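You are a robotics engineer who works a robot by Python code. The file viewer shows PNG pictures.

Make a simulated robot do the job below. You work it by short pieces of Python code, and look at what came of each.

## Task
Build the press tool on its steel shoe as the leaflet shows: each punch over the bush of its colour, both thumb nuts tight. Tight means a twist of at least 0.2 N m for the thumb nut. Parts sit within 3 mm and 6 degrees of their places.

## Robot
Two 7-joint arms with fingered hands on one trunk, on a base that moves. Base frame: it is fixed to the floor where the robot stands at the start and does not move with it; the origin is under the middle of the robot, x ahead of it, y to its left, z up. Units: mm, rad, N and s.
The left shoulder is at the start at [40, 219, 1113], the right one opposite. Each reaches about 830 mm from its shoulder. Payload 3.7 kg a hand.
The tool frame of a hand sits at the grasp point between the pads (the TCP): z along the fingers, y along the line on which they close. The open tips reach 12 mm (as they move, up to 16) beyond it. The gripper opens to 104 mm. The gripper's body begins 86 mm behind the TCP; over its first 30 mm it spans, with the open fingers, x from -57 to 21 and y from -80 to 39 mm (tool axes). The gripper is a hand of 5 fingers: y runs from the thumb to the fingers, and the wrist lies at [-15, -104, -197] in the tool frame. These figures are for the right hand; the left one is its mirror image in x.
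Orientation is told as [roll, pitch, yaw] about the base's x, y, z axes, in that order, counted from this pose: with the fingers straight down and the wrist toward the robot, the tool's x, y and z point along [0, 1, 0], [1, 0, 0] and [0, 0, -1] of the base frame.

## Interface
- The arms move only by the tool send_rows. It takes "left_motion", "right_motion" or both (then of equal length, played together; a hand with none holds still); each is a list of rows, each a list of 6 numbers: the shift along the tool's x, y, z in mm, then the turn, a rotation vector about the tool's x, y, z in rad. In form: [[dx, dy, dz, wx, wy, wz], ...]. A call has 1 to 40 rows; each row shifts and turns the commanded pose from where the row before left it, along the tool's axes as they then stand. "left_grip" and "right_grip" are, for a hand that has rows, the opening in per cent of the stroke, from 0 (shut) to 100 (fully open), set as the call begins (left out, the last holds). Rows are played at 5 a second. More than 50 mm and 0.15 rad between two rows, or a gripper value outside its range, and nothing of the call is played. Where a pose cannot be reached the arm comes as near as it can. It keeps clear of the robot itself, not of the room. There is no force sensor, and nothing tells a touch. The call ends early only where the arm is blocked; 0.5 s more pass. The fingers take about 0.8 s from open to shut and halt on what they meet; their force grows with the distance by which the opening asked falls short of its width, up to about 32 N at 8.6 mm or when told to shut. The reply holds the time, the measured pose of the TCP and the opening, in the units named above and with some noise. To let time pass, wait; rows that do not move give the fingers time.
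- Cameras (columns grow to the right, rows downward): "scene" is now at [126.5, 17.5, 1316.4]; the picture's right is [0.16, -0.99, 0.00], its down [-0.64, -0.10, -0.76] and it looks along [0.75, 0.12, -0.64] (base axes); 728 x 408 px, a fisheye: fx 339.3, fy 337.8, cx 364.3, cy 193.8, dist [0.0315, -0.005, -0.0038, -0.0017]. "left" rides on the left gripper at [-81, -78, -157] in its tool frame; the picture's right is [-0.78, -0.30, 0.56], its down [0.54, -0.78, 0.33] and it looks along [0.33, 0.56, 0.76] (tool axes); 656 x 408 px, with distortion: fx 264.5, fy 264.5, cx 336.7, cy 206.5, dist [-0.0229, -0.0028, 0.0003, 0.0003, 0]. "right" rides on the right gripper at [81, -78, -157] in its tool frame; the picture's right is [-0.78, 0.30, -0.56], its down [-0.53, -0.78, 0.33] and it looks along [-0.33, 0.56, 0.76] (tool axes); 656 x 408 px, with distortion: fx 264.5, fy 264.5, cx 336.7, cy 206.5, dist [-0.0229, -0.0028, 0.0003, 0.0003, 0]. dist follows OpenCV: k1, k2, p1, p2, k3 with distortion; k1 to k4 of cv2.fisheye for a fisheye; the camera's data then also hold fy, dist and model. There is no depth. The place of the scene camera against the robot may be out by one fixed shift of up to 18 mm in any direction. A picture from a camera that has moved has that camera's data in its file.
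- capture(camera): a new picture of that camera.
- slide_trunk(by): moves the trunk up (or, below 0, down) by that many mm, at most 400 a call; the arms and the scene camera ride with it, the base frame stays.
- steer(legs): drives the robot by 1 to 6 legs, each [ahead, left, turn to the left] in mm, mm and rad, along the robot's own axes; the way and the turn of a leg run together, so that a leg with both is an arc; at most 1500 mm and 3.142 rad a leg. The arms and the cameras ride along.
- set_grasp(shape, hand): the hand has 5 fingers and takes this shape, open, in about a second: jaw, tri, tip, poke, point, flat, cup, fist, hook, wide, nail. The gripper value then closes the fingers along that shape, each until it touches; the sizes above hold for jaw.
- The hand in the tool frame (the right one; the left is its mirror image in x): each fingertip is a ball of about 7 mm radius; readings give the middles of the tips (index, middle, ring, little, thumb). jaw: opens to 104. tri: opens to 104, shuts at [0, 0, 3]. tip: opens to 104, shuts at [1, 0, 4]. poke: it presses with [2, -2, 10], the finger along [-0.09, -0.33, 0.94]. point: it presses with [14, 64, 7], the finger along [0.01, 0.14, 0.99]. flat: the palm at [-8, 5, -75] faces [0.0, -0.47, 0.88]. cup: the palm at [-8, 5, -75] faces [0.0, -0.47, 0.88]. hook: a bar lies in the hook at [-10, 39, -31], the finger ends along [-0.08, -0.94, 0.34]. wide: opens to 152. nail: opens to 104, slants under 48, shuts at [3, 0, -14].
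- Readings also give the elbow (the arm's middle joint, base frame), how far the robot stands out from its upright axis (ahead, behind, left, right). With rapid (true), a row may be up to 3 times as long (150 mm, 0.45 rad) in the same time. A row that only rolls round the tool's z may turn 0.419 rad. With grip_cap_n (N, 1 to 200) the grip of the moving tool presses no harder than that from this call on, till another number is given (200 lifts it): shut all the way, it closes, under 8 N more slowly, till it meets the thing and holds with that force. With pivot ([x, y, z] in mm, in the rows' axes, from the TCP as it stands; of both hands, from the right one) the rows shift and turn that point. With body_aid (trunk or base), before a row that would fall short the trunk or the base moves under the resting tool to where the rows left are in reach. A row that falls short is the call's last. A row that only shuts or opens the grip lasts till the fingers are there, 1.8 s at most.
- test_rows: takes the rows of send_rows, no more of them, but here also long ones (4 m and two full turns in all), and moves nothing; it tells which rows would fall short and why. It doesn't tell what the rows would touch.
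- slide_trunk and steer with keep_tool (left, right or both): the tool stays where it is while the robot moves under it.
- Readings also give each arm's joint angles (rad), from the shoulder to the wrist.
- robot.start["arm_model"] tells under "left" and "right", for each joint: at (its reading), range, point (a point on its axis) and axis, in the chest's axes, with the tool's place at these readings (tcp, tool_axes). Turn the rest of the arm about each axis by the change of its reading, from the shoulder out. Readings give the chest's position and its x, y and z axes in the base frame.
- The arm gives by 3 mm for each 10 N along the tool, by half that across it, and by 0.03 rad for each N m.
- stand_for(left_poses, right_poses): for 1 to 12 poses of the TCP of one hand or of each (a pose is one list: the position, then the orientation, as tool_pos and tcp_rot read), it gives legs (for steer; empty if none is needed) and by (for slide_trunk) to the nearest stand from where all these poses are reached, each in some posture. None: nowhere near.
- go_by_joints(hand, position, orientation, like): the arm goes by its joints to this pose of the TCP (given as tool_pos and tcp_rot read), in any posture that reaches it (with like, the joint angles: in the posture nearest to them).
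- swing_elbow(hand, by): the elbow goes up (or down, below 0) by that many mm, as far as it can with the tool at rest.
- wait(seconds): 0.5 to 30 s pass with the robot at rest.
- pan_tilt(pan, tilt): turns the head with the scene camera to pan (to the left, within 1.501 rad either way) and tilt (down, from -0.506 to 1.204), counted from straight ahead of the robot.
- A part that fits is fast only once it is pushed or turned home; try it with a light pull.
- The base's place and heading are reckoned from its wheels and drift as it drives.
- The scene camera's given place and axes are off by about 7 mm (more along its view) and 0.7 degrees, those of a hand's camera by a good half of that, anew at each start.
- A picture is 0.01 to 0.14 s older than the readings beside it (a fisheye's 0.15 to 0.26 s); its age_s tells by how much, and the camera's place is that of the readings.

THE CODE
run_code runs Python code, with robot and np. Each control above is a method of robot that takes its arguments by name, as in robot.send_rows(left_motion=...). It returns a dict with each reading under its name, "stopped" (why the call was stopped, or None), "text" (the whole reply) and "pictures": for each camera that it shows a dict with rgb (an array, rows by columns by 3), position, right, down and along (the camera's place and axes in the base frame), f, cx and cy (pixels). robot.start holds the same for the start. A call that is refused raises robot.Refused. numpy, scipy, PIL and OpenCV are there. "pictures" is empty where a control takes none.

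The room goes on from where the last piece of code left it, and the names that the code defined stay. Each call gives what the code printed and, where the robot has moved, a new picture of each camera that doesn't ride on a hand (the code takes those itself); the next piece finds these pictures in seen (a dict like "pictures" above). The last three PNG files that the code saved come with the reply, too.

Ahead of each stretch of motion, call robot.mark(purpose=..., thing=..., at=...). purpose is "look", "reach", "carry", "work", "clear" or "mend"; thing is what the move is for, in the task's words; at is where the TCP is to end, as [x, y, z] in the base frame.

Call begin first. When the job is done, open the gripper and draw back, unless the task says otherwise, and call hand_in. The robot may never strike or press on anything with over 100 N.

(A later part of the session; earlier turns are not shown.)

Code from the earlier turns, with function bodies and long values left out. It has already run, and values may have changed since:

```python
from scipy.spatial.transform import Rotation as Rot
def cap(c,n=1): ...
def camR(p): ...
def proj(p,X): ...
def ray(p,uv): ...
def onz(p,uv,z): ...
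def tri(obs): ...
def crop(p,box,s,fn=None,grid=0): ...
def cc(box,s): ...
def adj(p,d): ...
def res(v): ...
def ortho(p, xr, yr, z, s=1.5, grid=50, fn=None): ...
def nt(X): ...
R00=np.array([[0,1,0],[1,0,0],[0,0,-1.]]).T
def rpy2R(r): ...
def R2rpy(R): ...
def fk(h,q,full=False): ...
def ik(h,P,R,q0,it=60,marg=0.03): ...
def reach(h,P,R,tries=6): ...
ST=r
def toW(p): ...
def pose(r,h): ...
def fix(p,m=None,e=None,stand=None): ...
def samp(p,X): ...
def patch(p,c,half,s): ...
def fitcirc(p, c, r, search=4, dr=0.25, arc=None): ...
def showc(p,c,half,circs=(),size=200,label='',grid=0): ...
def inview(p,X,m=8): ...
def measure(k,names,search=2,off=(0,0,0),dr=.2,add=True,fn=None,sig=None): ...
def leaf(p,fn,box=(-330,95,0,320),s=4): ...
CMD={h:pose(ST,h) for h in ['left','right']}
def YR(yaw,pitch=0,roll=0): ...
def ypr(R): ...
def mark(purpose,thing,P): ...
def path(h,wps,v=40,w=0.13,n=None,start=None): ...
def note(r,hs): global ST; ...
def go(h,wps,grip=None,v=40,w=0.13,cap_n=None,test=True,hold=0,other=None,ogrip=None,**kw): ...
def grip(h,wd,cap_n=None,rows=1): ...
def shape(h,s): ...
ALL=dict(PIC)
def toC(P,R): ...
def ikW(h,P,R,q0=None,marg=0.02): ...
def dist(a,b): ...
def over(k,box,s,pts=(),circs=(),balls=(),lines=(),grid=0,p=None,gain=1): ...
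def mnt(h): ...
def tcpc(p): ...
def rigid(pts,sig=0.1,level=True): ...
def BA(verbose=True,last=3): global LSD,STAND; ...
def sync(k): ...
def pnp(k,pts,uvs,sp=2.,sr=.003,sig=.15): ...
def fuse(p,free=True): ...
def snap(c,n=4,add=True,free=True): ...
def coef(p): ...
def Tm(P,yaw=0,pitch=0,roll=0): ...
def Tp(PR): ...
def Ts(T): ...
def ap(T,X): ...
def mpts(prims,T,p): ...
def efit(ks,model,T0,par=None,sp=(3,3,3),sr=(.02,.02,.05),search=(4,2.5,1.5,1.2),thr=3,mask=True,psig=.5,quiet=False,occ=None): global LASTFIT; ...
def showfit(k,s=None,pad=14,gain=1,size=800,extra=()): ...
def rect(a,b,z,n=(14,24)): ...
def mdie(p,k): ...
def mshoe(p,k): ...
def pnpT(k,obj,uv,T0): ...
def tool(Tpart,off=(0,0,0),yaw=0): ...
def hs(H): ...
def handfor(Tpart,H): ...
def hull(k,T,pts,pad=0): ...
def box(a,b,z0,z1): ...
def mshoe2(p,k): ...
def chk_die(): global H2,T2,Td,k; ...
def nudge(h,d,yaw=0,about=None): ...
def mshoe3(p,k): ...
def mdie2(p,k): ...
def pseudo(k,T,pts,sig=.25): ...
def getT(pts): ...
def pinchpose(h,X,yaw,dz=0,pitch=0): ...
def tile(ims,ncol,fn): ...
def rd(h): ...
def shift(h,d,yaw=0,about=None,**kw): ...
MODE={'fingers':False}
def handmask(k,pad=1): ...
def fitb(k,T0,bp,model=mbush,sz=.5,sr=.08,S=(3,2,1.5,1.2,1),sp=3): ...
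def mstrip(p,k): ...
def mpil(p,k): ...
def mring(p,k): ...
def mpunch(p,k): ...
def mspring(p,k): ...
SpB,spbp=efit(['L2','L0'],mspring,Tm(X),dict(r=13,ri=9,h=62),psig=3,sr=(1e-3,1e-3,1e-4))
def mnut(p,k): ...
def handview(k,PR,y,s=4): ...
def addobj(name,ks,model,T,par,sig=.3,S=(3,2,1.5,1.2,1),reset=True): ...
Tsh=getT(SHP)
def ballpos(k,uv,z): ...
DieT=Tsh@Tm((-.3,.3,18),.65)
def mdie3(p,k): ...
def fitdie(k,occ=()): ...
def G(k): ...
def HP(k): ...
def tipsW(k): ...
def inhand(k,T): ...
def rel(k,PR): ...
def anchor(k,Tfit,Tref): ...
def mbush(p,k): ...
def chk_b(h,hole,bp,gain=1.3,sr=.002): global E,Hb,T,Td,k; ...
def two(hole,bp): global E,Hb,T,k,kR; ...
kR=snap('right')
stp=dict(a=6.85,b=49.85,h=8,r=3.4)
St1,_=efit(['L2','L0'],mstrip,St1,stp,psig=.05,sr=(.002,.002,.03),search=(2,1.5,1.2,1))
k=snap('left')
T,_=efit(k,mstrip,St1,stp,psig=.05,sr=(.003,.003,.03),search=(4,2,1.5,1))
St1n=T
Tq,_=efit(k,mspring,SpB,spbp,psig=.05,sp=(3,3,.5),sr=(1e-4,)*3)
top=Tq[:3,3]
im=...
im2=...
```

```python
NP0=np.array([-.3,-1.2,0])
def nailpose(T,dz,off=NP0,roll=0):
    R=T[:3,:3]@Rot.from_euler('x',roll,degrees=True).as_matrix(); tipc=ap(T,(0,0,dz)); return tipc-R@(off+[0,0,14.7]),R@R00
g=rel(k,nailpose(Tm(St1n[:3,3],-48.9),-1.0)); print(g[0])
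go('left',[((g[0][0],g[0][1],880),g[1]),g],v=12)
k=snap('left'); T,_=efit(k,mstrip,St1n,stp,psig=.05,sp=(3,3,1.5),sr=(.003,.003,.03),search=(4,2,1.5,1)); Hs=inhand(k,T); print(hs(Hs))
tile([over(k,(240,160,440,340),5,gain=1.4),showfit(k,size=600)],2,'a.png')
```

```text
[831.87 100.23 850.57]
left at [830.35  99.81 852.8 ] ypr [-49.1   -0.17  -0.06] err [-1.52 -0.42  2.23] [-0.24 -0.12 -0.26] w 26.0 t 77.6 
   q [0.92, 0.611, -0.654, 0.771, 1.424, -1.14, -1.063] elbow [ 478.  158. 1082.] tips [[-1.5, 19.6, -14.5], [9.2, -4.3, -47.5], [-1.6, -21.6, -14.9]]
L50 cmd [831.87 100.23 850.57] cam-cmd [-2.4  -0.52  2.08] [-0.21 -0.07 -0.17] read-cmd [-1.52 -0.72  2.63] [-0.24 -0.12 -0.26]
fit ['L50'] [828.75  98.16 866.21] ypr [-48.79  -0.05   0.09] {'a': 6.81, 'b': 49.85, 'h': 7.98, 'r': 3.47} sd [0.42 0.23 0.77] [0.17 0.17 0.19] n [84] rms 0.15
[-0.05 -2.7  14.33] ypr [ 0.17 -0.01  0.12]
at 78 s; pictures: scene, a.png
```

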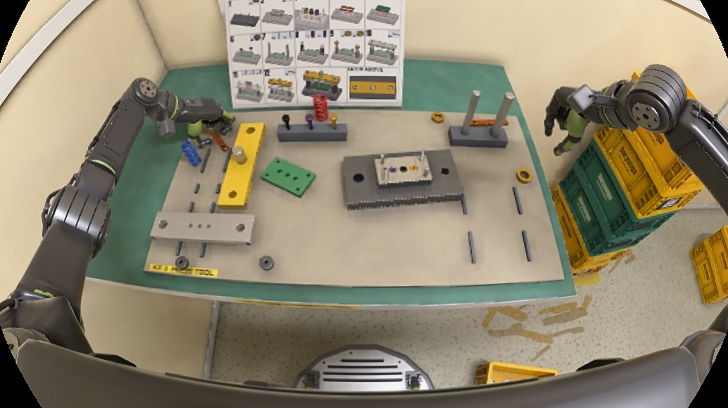

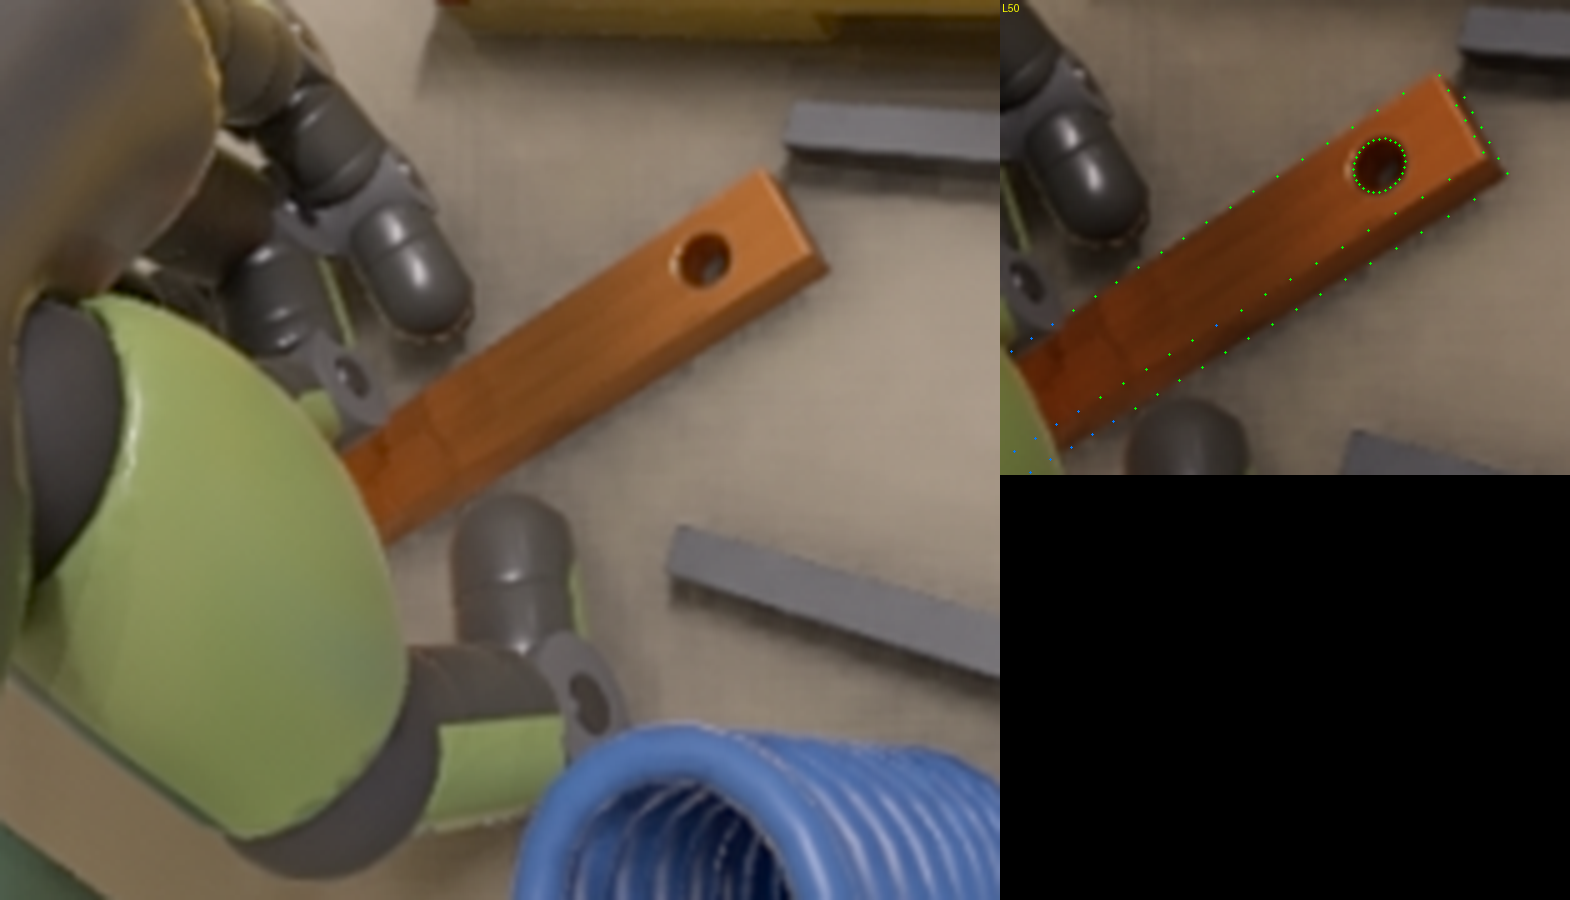

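```python
shift('left',(-.6,-.6,-2.2))
k0=snap('left'); T,_=efit(k0,mstrip,T,stp,psig=.05,sp=(3,3,1.),sr=(.003,.003,.03),search=(3,2,1.5,1)); print(hs(inhand(k0,T)))
grip('left',0,cap_n=6)
k1=snap('left'); T,_=efit(k1,mstrip,T,stp,psig=.05,sp=(3,3,1.),sr=(.02,.02,.05),search=(3,2,1.5,1)); Hs=inhand(k1,T); print(hs(Hs))
mark('carry','orange strip',ap(DieT,(19,0,-6)))
go('left',[nudge('left',(0,0,16))],v=8)
k=snap('left'); CURT=HP(k)@Hs; T,_=efit(k,mstrip,CURT,stp,psig=.05,sp=(3,3,1.5),sr=(.08,.08,.08),search=(4,2,1.5,1)); Hs=inhand(k,T); print(hs(Hs))
tile([over(kk,(290,180,420,310),5,gain=1.4) for kk in (k0,k1)]+[showfit(k,size=600,gain=1.4)],3,'a.png')
```

```text
left at [829.23 101.56 851.6 ] ypr [-49.04  -0.06   0.11] err [-2.05  1.93  3.23] [-0.04 -0.18 -0.2 ] w 26.1 t 78.1 
   q [0.92, 0.609, -0.654, 0.766, 1.422, -1.138, -1.066] elbow [ 481.  157. 1082.] tips [[-1.5, 19.6, -14.5], [9.2, -4.3, -47.5], [-1.6, -21.6, -14.9]]
   wanted [-0.6 -0.6 -2.2] read [-1.13  1.75 -1.2 ]
L51 cmd [831.27  99.63 848.37] cam-cmd [-1.99  0.43  3.87] [-0.11 -0.17 -0.22] read-cmd [-2.05  1.63  3.63] [-0.04 -0.18 -0.2 ]
fit ['L51'] [828.62  98.3  865.3 ] ypr [-48.8   -0.09   0.13] {'a': 6.82, 'b': 49.84, 'h': 7.98, 'r': 3.46} sd [0.37 0.21 0.68] [0.17 0.17 0.2 ] n [85] rms 0.16
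[ 0.45 -2.41 14.88] ypr [ 0.15 -0.09  0.07]
left at [830.63  98.08 852.4 ] ypr [-49.1   -0.29   0.11] err [-0.65 -1.55  4.03] [-0.22 -0.33 -0.26] w 16.9 t 78.8 
   q [0.92, 0.607, -0.654, 0.766, 1.424, -1.136, -1.066] elbow [ 482.  158. 1082.] tips [[-3.1, 13.7, -13.5], [9.2, -4.3, -47.5], [-2.5, -15.6, -14.9]]
L52 cmd [831.27  99.63 848.37] cam-cmd [-0.73 -1.9   3.94] [-0.31 -0.35 -0.2 ] read-cmd [-0.65 -1.85  4.43] [-0.22 -0.33 -0.26]
fit ['L52'] [828.21  98.18 865.32] ypr [-48.52  -0.84   0.44] {'a': 6.82, 'b': 49.86, 'h': 7.99, 'r': 3.46} sd [0.38 0.24 0.72] [0.7  0.65 0.39] n [78] rms 0.16
[-1.4  -2.29 14.64] ypr [ 0.45 -0.71  0.39]
left at [829.5  101.45 864.9 ] ypr [-48.99   0.     0.  ] err [-1.77  1.82  0.53] [-0.08 -0.06 -0.15] w 8.5 t 79.7 
   q [0.922, 0.632, -0.653, 0.82, 1.417, -1.159, -1.025] elbow [ 476.  163. 1086.] tips [[-3.2, 6.7, -15.6], [8.9, -4.2, -51.7], [-3.4, -12.8, -18.0]]
L53 cmd [831.27  99.63 864.37] cam-cmd [-2.19 -0.05 -0.02] [-0.08 -0.08 -0.17] read-cmd [-1.77  1.52  0.93] [-0.08 -0.06 -0.15]
fit ['L53'] [827.39  97.62 879.39] ypr [-49.02  -5.64   8.21] {'a': 6.85, 'b': 49.85, 'h': 8.0, 'r': 3.4} sd [0.67 0.47 1.31] [1.88 1.59 0.66] n [38] rms 0.15
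[ 0.   -3.72 14.75] ypr [-0.09 -5.68  8.21]
at 80 s; pictures: scene, a.png
```

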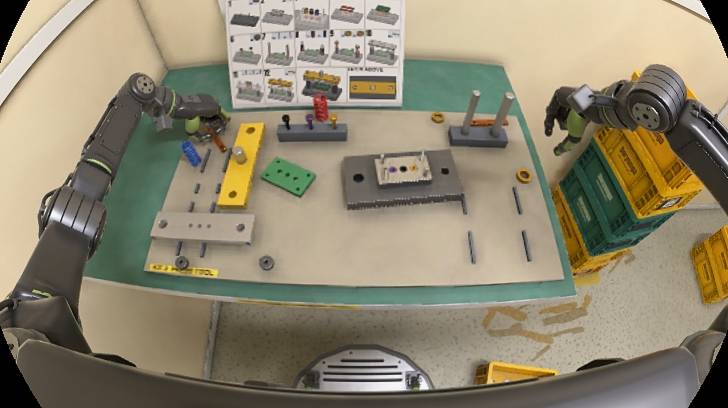

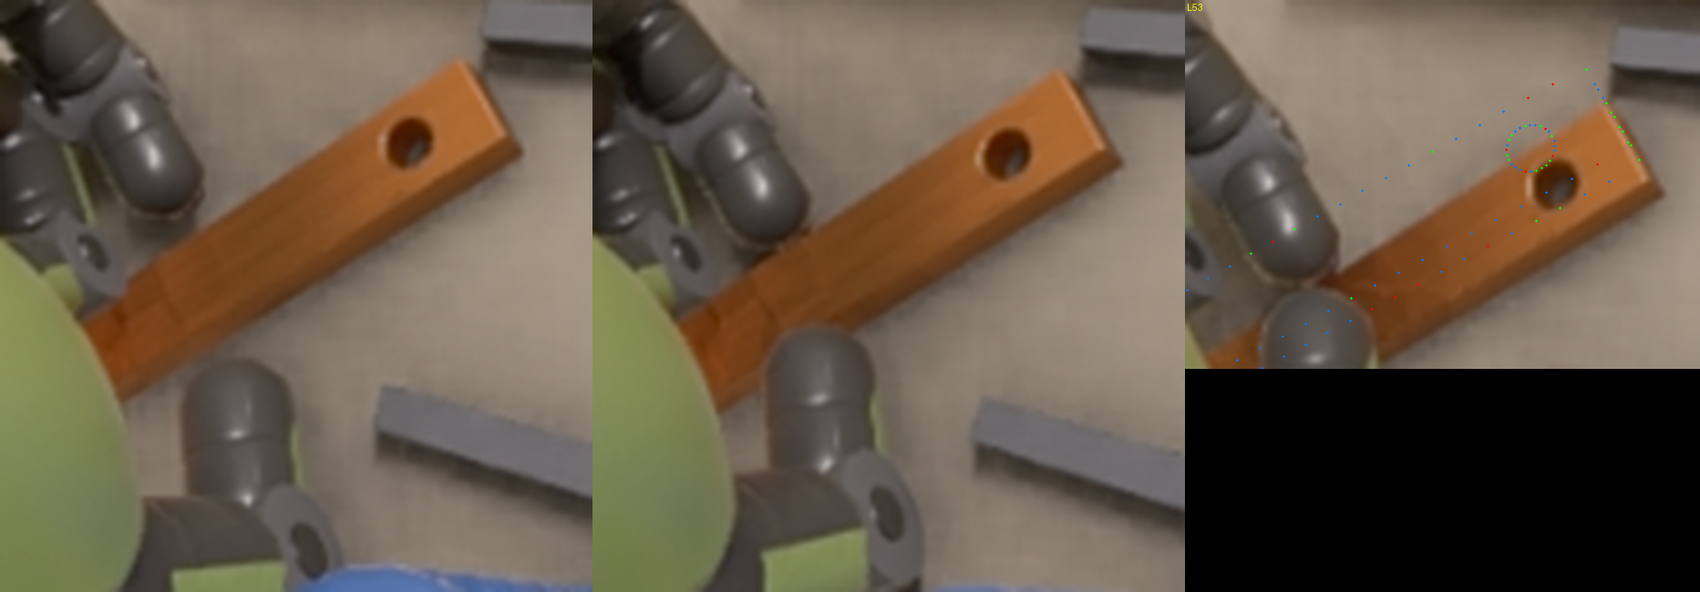

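```python
mark('mend','orange strip',CMD['left'][0]-[0,0,13])
go('left',[nudge('left',(0,0,-1))],grip=25,cap_n=12,hold=1)
go('left',[nudge('left',(0,0,-11.8))],v=5)
k0=snap('left'); CURT=St1n; T,_=efit(k0,mstrip,Tm((828.7,98.2,866.3),-48.8),stp,psig=.05,sp=(3,3,1.),sr=(.003,.003,.03),search=(4,2,1.5,1)); print(hs(inhand(k0,T)))
grip('left',0,cap_n=12,rows=4)
k1=snap('left'); T,_=efit(k1,mstrip,T,stp,psig=.05,sp=(3,3,1.),sr=(.02,.02,.05),search=(3,2,1.5,1)); Hs=inhand(k1,T); print(hs(Hs))
tile([over(kk,(290,180,420,310),6,gain=1.4) for kk in (k0,k1)],3,'a.png')
```

```text
left at [829.83 100.13 864.8 ] ypr [-49.16  -0.23   0.06] err [-1.44  0.5   1.43] [-0.21 -0.25 -0.32] w 24.7 t 80.5 
   q [0.922, 0.63, -0.653, 0.822, 1.415, -1.159, -1.023] elbow [ 476.  163. 1086.] tips [[-1.8, 19.2, -12.5], [9.0, -4.0, -46.9], [-1.5, -20.9, -14.9]]
left at [828.83 100.86 852.9 ] ypr [-49.16  -0.23   0.06] err [-2.44  1.23  1.33] [-0.21 -0.25 -0.32] w 24.6 t 81.6 
   q [0.913, 0.614, -0.649, 0.787, 1.417, -1.143, -1.054] elbow [ 479.  159. 1082.] tips [[-1.8, 19.2, -12.5], [9.0, -4.0, -46.9], [-1.5, -20.9, -14.9]]
L54 cmd [831.27  99.63 851.57] cam-cmd [-2.95 -0.83  2.87] [-0.16 -0.12 -0.15] read-cmd [-2.44  0.93  1.73] [-0.21 -0.25 -0.32]
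fit ['L54'] [828.8   98.52 865.82] ypr [-48.52  -0.01   0.04] {'a': 6.84, 'b': 49.85, 'h': 7.99, 'r': 3.4} sd [0.44 0.28 0.83] [0.17 0.17 0.33] n [55] rms 0.22
[ 0.25 -1.52 13.02] ypr [0.45 0.04 0.02]
left at [828.9   98.89 853.2 ] ypr [-49.04  -0.17   0.  ] err [-2.37 -0.74  1.63] [-0.21 -0.17 -0.2 ] w 6.8 t 83.5 
   q [0.916, 0.614, -0.649, 0.784, 1.417, -1.141, -1.052] elbow [ 481.  156. 1081.] tips [[-7.2, 8.8, -12.8], [7.8, -4.6, -55.6], [-2.8, -14.4, -15.1]]
L55 cmd [831.27  99.63 851.57] cam-cmd [-1.42 -1.55  3.39] [-0.17 -0.13 -0.09] read-cmd [-2.37 -1.04  2.03] [-0.21 -0.17 -0.2 ]
fit ['L55'] [827.78  98.26 865.52] ypr [-48.85   0.13   0.47] {'a': 6.84, 'b': 49.85, 'h': 8.0, 'r': 3.4} sd [0.48 0.33 0.88] [0.94 0.86 0.52] n [41] rms 0.27
[-1.08 -2.27 12.5 ] ypr [0.07 0.17 0.47]
at 84 s; pictures: scene, a.png
```

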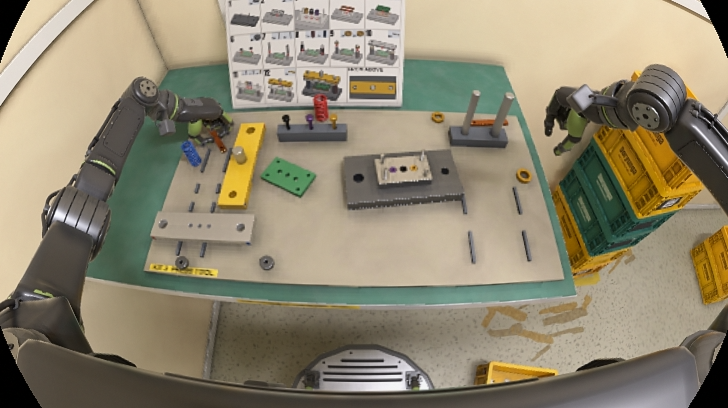

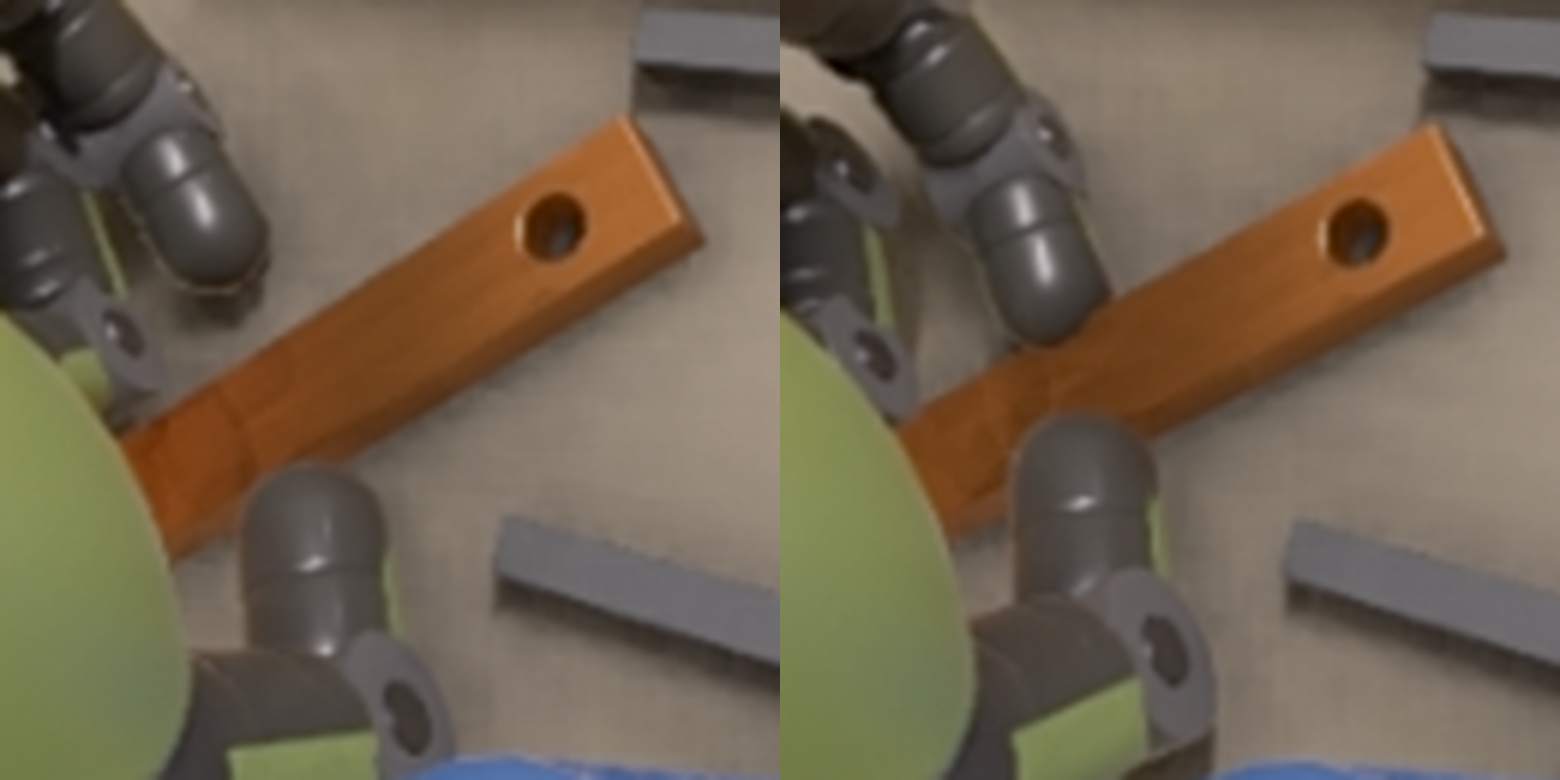

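```python
mark('carry','orange strip',ap(DieT,(19,0,-6)))
go('left',[nudge('left',(0,0,12))],v=4)
k=snap('left'); kS=snap('scene',add=False)
tile([over(k,(270,160,420,310),6,gain=1.4,grid=20),crop(ALL[kS],(180,100,250,170),10)],2,'a.png')
```

```text
left at [830.33  99.5  865.1 ] ypr [-49.22  -0.17   0.06] err [-0.94 -0.14  1.53] [-0.17 -0.21 -0.37] w 6.6 t 84.9 
   q [0.934, 0.641, -0.696, 0.819, 1.449, -1.141, -1.019] elbow [ 479.  164. 1088.] tips [[-6.4, 8.1, -11.7], [9.3, -1.7, -59.5], [-2.8, -14.4, -15.1]]
L56 cmd [831.27  99.63 863.57] cam-cmd [-2.08 -2.44  2.02] [-0.12 -0.15 -0.31] read-cmd [-0.94 -0.44  1.93] [-0.17 -0.21 -0.37]
picture S57
at 85 s; pictures: scene, a.png
```

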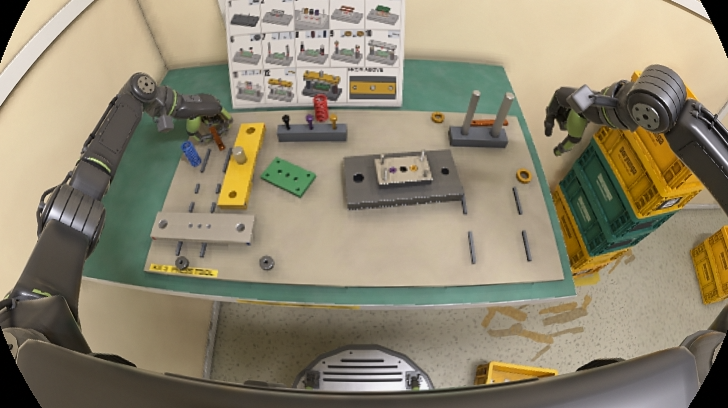

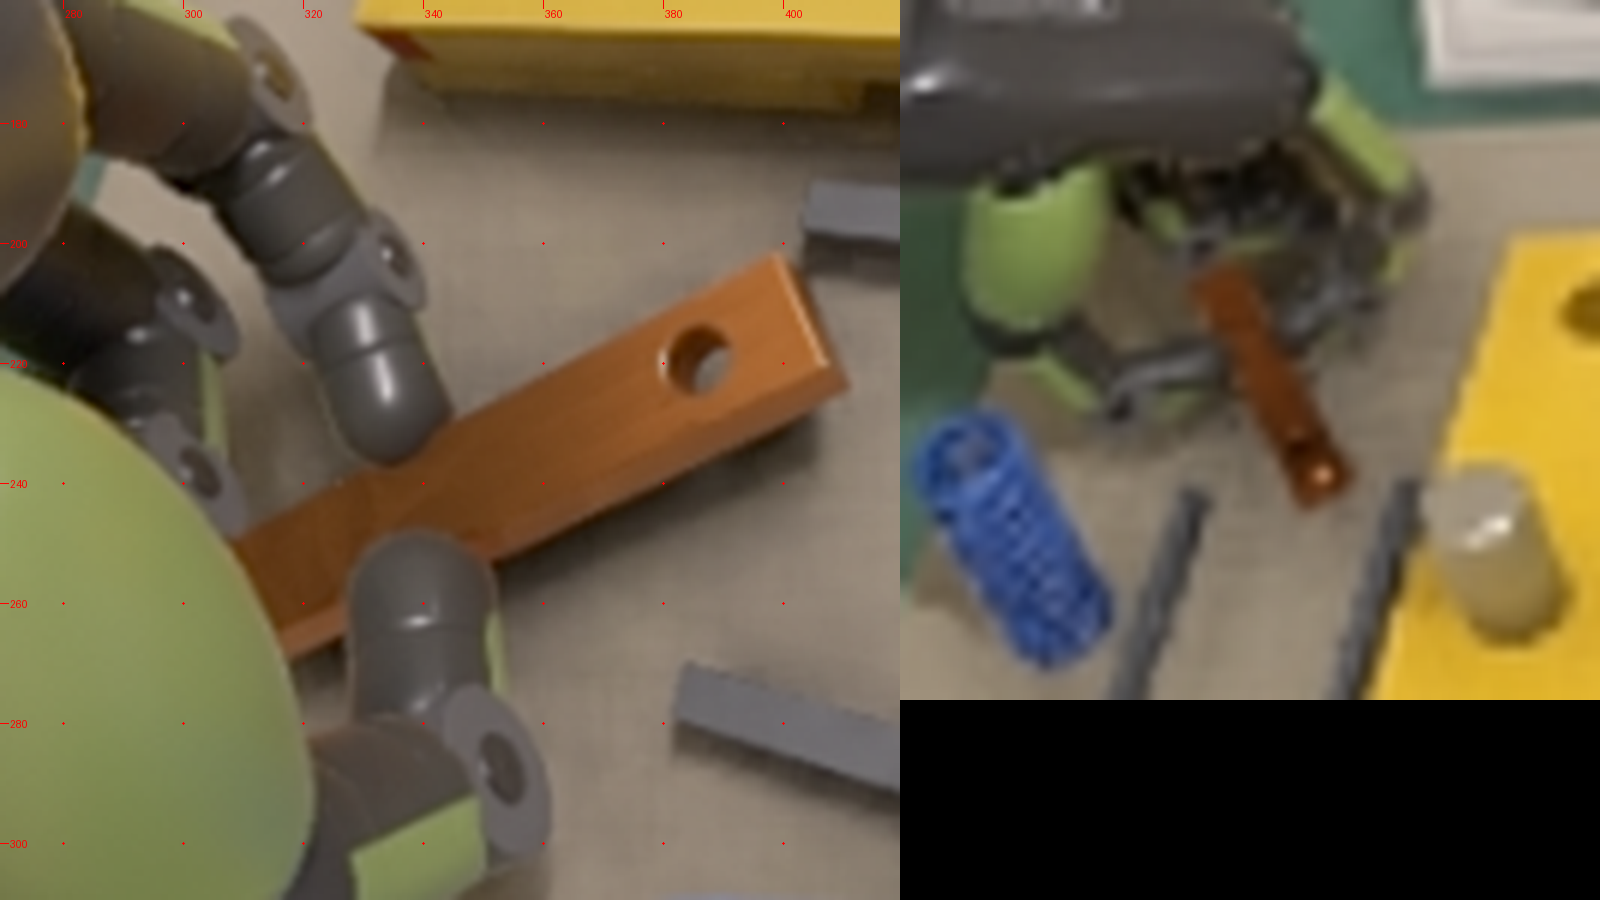

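```python
def fits(k,T0,sr=(.06,.06,.05),sp=(2,2,1),S=(3,2,1.5,1),occ=None,quiet=False):
    global CURT
    CURT=T0; MODE['fingers']=True; T,_=efit(k,mstrip,T0,stp,psig=.02,sp=sp,sr=sr,search=S,occ=occ,quiet=quiet); MODE['fingers']=False; return T
def score():
    data,cams,T,pa,model=LASTFIT; s=0
    for kk,(ok,e,n,w) in data.items():
        d=((proj(cams[kk],mpts(model(pa,kk),T,cams[kk])[0])-e)*n).sum(1); s+=(w*np.exp(-(d/.4)**2))[ok].sum()
    return s
def handT(k): return HP(k)@Tp(((0,0,0),R00.T))
best=[]
for yw in (-8,-5,-2):
    for y in (-2.5,-.5):
        T=fits(k,handT(k)@Tm((y,-2.3,13.5),yw),quiet=True); best.append((score(),T))
T=max(best,key=lambda a:a[0])[1]; T=fits(k,T,S=(1.5,1)); Hs=inhand(k,T); print(hs(Hs),[round(b[0]) for b in best]); im0=showfit(k,size=600,gain=1.4)
tgt=Tsh@Tm((19,0,50+8+10)); H_=inhand(k,Tm(T[:3,3],Rot.from_matrix(T[:3,:3]).as_euler('ZYX',degrees=True)[0])); g=handfor(tgt,H_); g=(g[0]+[1.5,0,-2],g[1]); print(g[0],ypr(g[1]))
go('left',[nudge('left',(8,-8,62)),((790,10,955),YR(-35)),((735,-230,960),YR(2)),g],v=26,w=.08)
k=snap('left'); kR=snap('right'); T=fits(k,HP(k)@Hs); Hs=inhand(k,T); print(hs(Hs))
tile([im0,showfit(k,size=600,gain=1.4)],2,'a.png'); tile([over(k,(200,100,480,380),3,gain=1.3),crop(ALL[kR],(0,0,180,170),5)],2,'b.png')
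```

```text
fit ['L56'] [826.55  98.52 877.76] ypr [-53.7    0.31   1.66] {'a': 6.85, 'b': 49.85, 'h': 8.0, 'r': 3.41} sd [0.33 0.24 0.69] [1.09 0.9  0.43] n [72] rms 0.19
[-2.28 -3.19 13.11] ypr [-4.67  0.33  1.63] [50, 50, 49, 51, 50, 15]
[ 726.87 -308.45  936.35] [10.39 -0.03  0.03]
left at [ 724.78 -310.19  938.5 ] ypr [10.2  -0.06  0.11] err [-2.09 -1.74  2.15] [ 0.09 -0.01 -0.19] w 5.2 t 89.5 
   q [0.969, -0.031, -1.159, 1.499, 0.246, -1.758, 1.304] elbow [ 527.  -42. 1058.] tips [[-3.5, 8.9, -11.8], [7.8, -1.8, -59.2], [-4.0, -15.5, -14.0]]
L58 cmd [ 726.87 -308.45  936.35] cam-cmd [-2.17 -2.22  3.37] [ 0.11 -0.04 -0.13] read-cmd [-2.09 -2.04  2.55] [ 0.09 -0.01 -0.19]
R59 cmd [ 680. -560. 1020.] cam-cmd [-3.02 -3.04  2.75] [-0.2   0.08 -0.23] read-cmd [-2.36 -1.78  1.9 ] [-0.24  0.09 -0.13]
fit ['L58'] [ 721.23 -312.93  949.91] ypr [10.22 -4.13  7.46] {'a': 6.84, 'b': 49.85, 'h': 8.0, 'r': 3.41} sd [0.41 0.25 0.81] [0.9  1.36 0.46] n [74] rms 0.24
[-4.98 -2.44 11.97] ypr [-0.07 -4.08  7.37]
at 90 s; pictures: scene, a.png, b.png
```

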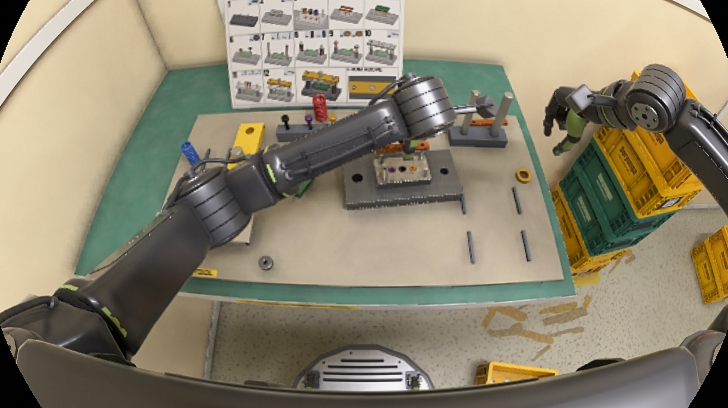

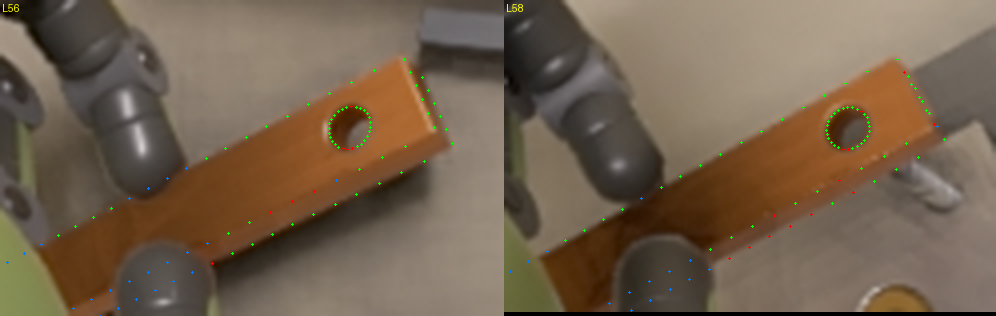

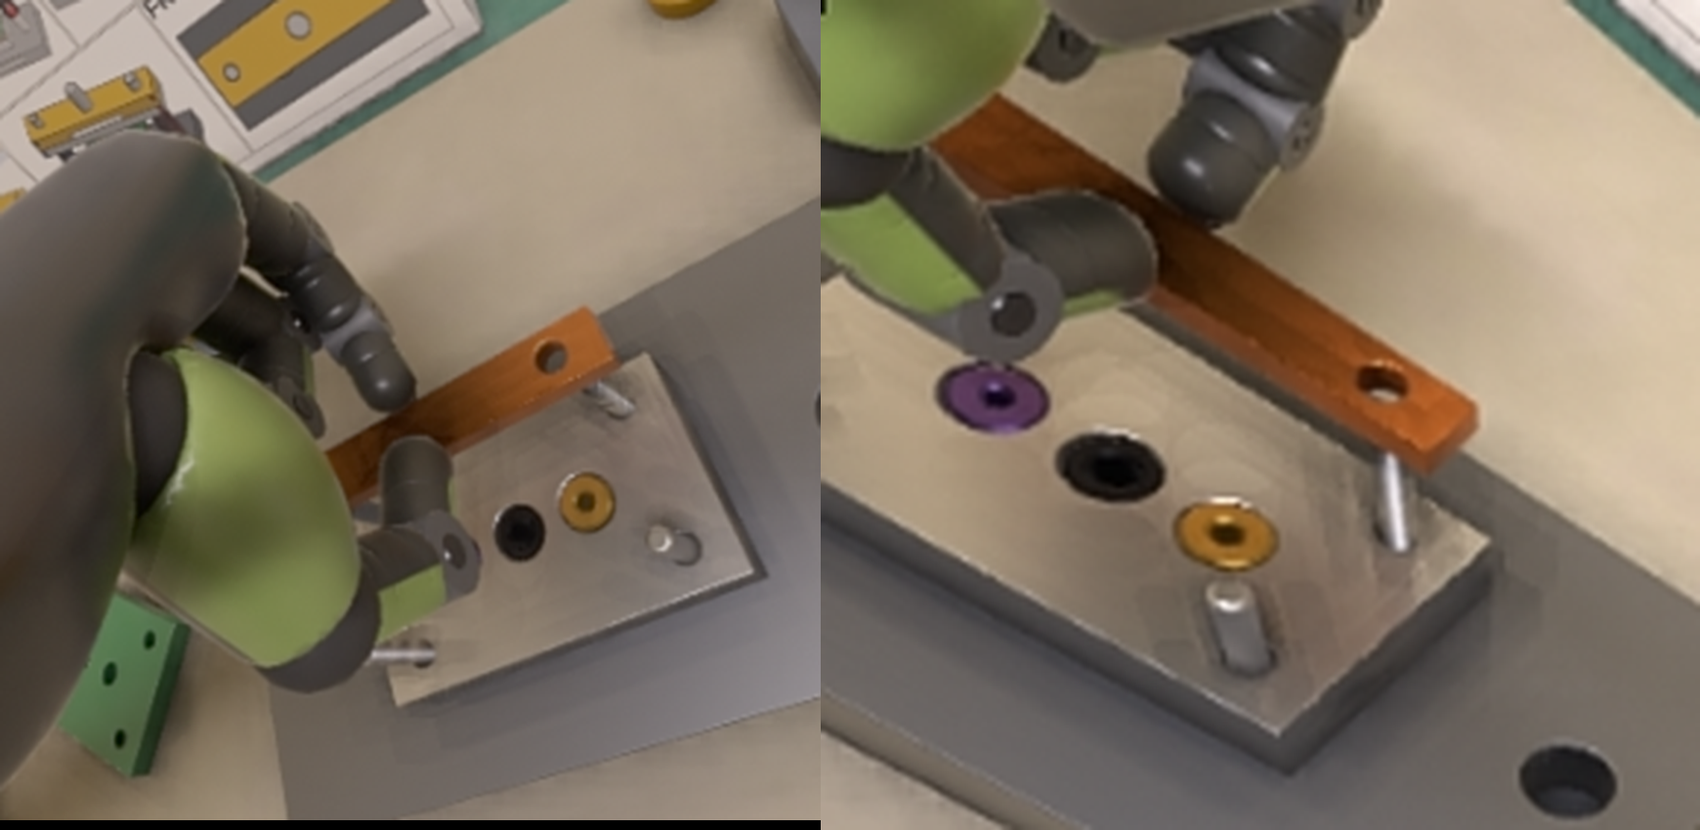

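```python
kS=snap('scene',6,add=False)
def handocc(kk,kh):
    Th=HP(kh); sg=1 if kh[0]=='L' else -1
    return [hull(kk,Th,[(x,y,z) for x in (-12,9) for y,z in ((-8,-6),(-8,-22),(-55,-5),(-62,-60),(-35,-60))]),hull(kk,Th,[(x*sg,y,z) for x in (-30,55) for y in (-85,45) for z in (-50,-200)]),hull(kk,Th,[(x,y,z) for x in (-11,9) for y,z in ((5,-6),(5,-22),(25,-10),(50,-60),(20,-60))])]
def anch_die(kk,occ=()):
    Td=fitdie(kk,occ); anchor(kk,Td,DieT)
so=lambda kk:hull(kk,T,box(9,52,2,-10),1)
anch_die(k,[so(k)]); T=HP(k)@Hs; anch_die(kR,[so(kR)]+handocc(kR,k))
Ts_,_=efit(kS,mshoe3,Tsh,sr=(.002,.002,.004),sp=(3,3,1),occ={kS:[hull(kS,DieT,box(29,50,55,-18),1)]+handocc(kS,k)}); anchor(kS,Ts_,Tsh); im0=showfit(kS,size=800)
best=[]
for rl in (2,6):
  for yw in (-1.5,0,1.5):
    T1=fits([k,kR,kS],Tm(T[:3,3],10+yw,-2,rl),sp=(2,2,2),occ={kR:handocc(kR,k),kS:handocc(kS,k)},quiet=True); best.append((score(),T1))
T=fits([k,kR,kS],max(best,key=lambda a:a[0])[1],sp=(2,2,2),S=(1.5,1),occ={kR:handocc(kR,k),kS:handocc(kS,k)}); Hs=inhand(k,T); print(hs(Hs),[round(b[0]) for b in best])
print('in shoe',Ts(np.linalg.inv(Tsh)@T))
tile([showfit(k,size=700,gain=1.3),showfit(kR,size=700,gain=1.3),showfit(kS,size=800,pad=8),im0],2,'a.png')
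```

```text
picture S60
fit ['L58'] [ 705.02 -314.31  901.44] ypr [6.47 0.04 0.07] {} sd [0.06 0.09 0.28] [0.15 0.17 0.1 ] n [136] rms 0.18
numpy/_core/fromnumeric.py:3860: RuntimeWarning: Mean of empty slice.
  return _methods._mean(a, axis=axis, dtype=dtype,
numpy/_core/_methods.py:144: RuntimeWarning: invalid value encountered in scalar divide
  ret = ret.dtype.type(ret / rcount)
fit ['R59'] [ 704.46 -313.64  901.45] ypr [6.38 0.   0.  ] {} sd [2. 2. 1.] [0.17 0.17 0.29] n [0] rms nan
fit ['S60'] [ 704.11 -313.04  883.32] ypr [ 5.67 -0.03  0.03] {} sd [0.47 0.18 0.64] [0.11 0.11 0.13] n [112] rms 0.25
fit ['L58', 'R59', 'S60'] [ 721.13 -311.9   948.58] ypr [10.21 -6.92  8.11] {'a': 6.84, 'b': 49.85, 'h': 8.0, 'r': 3.41} sd [0.48 0.28 0.94] [0.95 1.16 0.52] n [75, 0, 2] rms 0.22
[-4.42 -2.19 10.61] ypr [ 0.   -6.83  8.1 ] [48, 48, 48, 48, 47, 48]
in shoe [16.46  0.37 65.13] ypr [ 4.49 -6.92  8.11]
Traceback (most recent call last):
  File "code70", line 17, in <module>
    tile([showfit(k,size=700,gain=1.3),showfit(kR,size=700,gain=1.3),showfit(kS,size=800,pad=8),im0],2,'a.png')
                                       ~~~~~~~^^^^^^^^^^^^^^^^^^^^^^
  File "code26", line 68, in showfit
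    u=uv[ok]; box=(int(max(0,u[:,0].min()-pad)),int(max(0,u[:,1].min()-pad)),int(min(Wd,u[:,0].max()+pad)),int(min(H,u[:,1].max()+pad)))
                             ~~~~~~~~~~^^
ValueError: zero-size array to reduction operation minimum which has no identity
at 90 s; pictures: none, as the robot has not moved
```

```python
def handocc(kk,kh):
    Th=HP(kh); t=ALL[kh]['tips']; out=[]
    for i,e in ((0,(0,28,-32)),(4,(0,-28,-6))):
        a=t[i]; b=t[i]+np.array(e); out.append(hull(kk,Th,[c+7.5*np.array(d)/np.linalg.norm(d) for c in (a,b) for d in [(x,y,z) for x in (-1,0,1) for y in (-1,0,1) for z in (-1,0,1) if (x,y,z)!=(0,0,0)]],.5))
    return out
anch_die(kR,[so(kR)]+handocc(kR,k)+[[(0,0),(130,0),(100,50),(50,78),(0,60)]])
occ={kR:handocc(kR,k)+[[(0,0),(50,0),(25,30),(40,45),(0,60)]],kS:handocc(kS,k)}
best=[]
for rl in (2,6):
  for yw in (-1.5,0,1.5):
    T1=fits([k,kR,kS],Tm(T[:3,3],10+yw,-2,rl),sp=(2,2,2),occ=occ,quiet=True); best.append((score(),T1))
T=fits([k,kR,kS],max(best,key=lambda a:a[0])[1],sp=(2,2,2),S=(1.5,1),occ=occ); Hs=inhand(k,T); print(hs(Hs),[round(b[0]) for b in best])
print('in shoe',Ts(np.linalg.inv(Tsh)@T))
tile([showfit(k,size=700,gain=1.3),showfit(kR,size=700,gain=1.3),showfit(kS,size=800,pad=8),im0],2,'a.png')
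```

```text
fit ['R59'] [ 704.82 -312.43  901.61] ypr [ 6.32 -0.11  0.08] {} sd [0.14 0.22 0.39] [0.15 0.15 0.12] n [150] rms 0.17
fit ['L58', 'R59', 'S60'] [ 722.22 -311.49  946.63] ypr [ 9.07 -3.5   4.55] {'a': 6.84, 'b': 49.85, 'h': 8.0, 'r': 3.41} sd [0.22 0.11 0.35] [0.53 0.85 0.35] n [75, 79, 114] rms 0.24
[-3.29 -1.99  8.65] ypr [-1.13 -3.4   4.54] [146, 144, 145, 143, 141, 144]
in shoe [17.58  0.67 63.18] ypr [ 3.35 -3.5   4.55]
at 90 s; pictures: a.png
```

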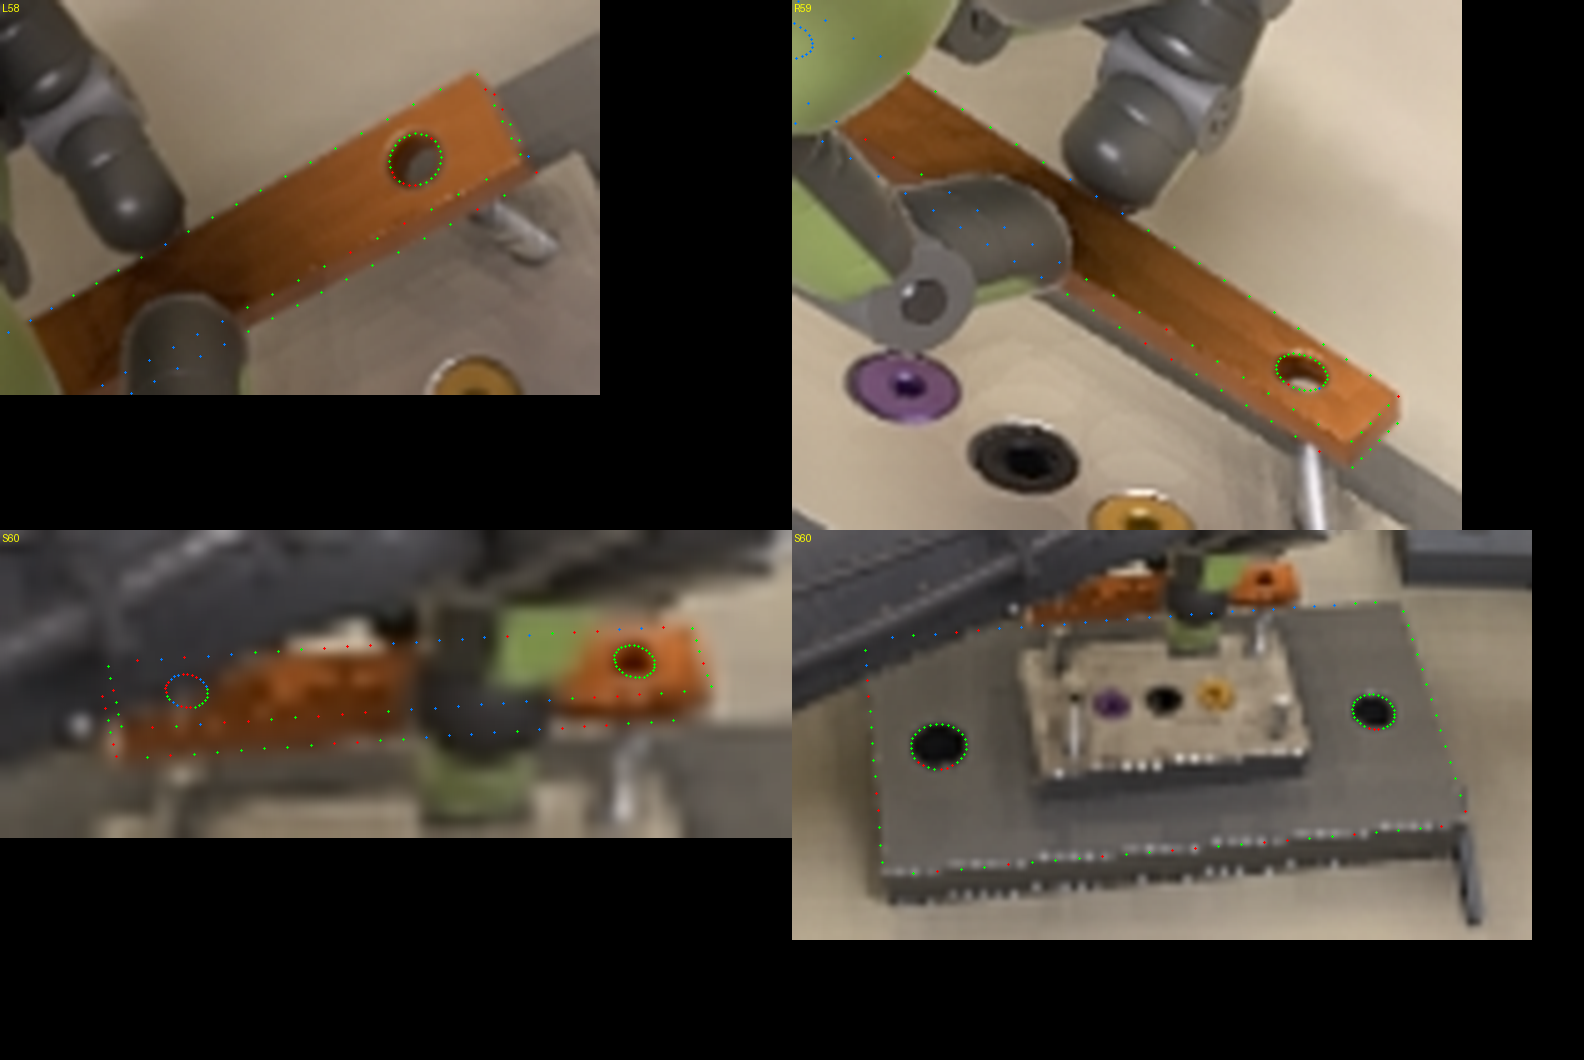

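```python
def strip3(xrow,views='LRS',h='left',sr=(.04,.04,.04)):
    global k,kR,kS,T,Hs,occ
    o='right' if h=='left' else 'left'
    k=snap(h); T=HP(k)@Hs; anch_die(k,[so(k)]); T=HP(k)@Hs; ks=[k]; occ={}
    if o[0].upper() in views:
        kR=snap(o); anch_die(kR,[so(kR)]+handocc(kR,k)+OCC.get('oth',[])); ks.append(kR); occ[kR]=handocc(kR,k)+OCC.get('oth2',[])
    kS=snap('scene',6,add=False); Ts_,_=efit(kS,mshoe3,Tsh,sr=(.002,.002,.004),sp=(3,3,1),occ={kS:[hull(kS,DieT,box(29,50,55,-18),1)]+handocc(kS,k)+OCC.get('S',[])},quiet=True); anchor(kS,Ts_,Tsh); ks.append(kS); occ[kS]=handocc(kS,k)+OCC.get('S',[])
    T=fits(ks,T,sp=(2,2,1.5),sr=sr,S=(3,2,1.5,1),occ=occ); Hs=inhand(k,T); print('in hand',hs(Hs)); Tr=np.linalg.inv(Tsh)@T
    print('in shoe',Ts(Tr),'holes(bottom) R',ap(Tr,(0,-38,-8))-[xrow,-38,0],'L',ap(Tr,(0,38,-8))-[xrow,38,0])
    tile([showfit(kk,size=750,gain=1.3,pad=10) for kk in ks],2,'a.png')
OCC={'oth':[[(0,0),(130,0),(100,50),(50,78),(0,60)]],'oth2':[[(0,0),(50,0),(25,30),(40,45),(0,60)]],'S':[[(330,140),(330,170),(372,153),(386,146),(440,137),(440,120)]]}
g=rel(k,handfor(Tsh@Tm((19,0,50+8+1.8),0,-1,1),Hs)); print(g[0]-CMD['left'][0],ypr(g[1]))
go('left',[g],v=4,w=.04)
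strip3(19)
```

```text
[ 1.3  -1.28 -3.62] [ 6.83  2.53 -3.48]
left at [ 726.07 -310.72  933.4 ] ypr [ 6.65  2.46 -3.5 ] err [-2.1  -0.98  0.68] [-0.01 -0.07 -0.18] w 5.2 t 90.5 
   q [0.946, 0.007, -1.117, 1.522, 0.3, -1.679, 1.258] elbow [ 520.  -32. 1053.] tips [[-3.5, 8.9, -11.8], [7.8, -1.8, -59.2], [-4.0, -15.5, -14.0]]
L61 cmd [ 728.17 -309.73  932.72] cam-cmd [-2.77 -2.18  2.5 ] [-0.07 -0.04  0.02] read-cmd [-2.1  -1.28  1.08] [-0.01 -0.07 -0.18]
fit ['L61'] [ 704.97 -314.02  901.53] ypr [6.37 0.03 0.02] {} sd [0.06 0.1  0.32] [0.16 0.17 0.1 ] n [105] rms 0.18
R62 cmd [ 680. -560. 1020.] cam-cmd [-2.98 -3.24  2.85] [-0.19  0.06 -0.24] read-cmd [-2.3  -1.91  1.9 ] [-0.12  0.1  -0.13]
fit ['R62'] [ 704.82 -312.04  901.26] ypr [ 6.29 -0.08  0.11] {} sd [0.14 0.22 0.4 ] [0.15 0.15 0.12] n [145] rms 0.17
picture S63
fit ['L61', 'R62', 'S63'] [ 723.23 -312.17  943.25] ypr [ 5.64 -1.7   1.2 ] {'a': 6.84, 'b': 49.85, 'h': 8.0, 'r': 3.42} sd [0.27 0.09 0.46] [0.62 0.8  0.38] n [74, 80, 76] rms 0.24
in hand [-3.71 -2.1   9.39] ypr [-1.39 -4.09  4.78]
in shoe [18.52 -0.1  59.8 ] ypr [-0.08 -1.7   1.2 ] holes(bottom) R [-0.27  0.07 51.01] L [-0.21  0.05 52.6 ]
at 91 s; pictures: scene, a.png
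```

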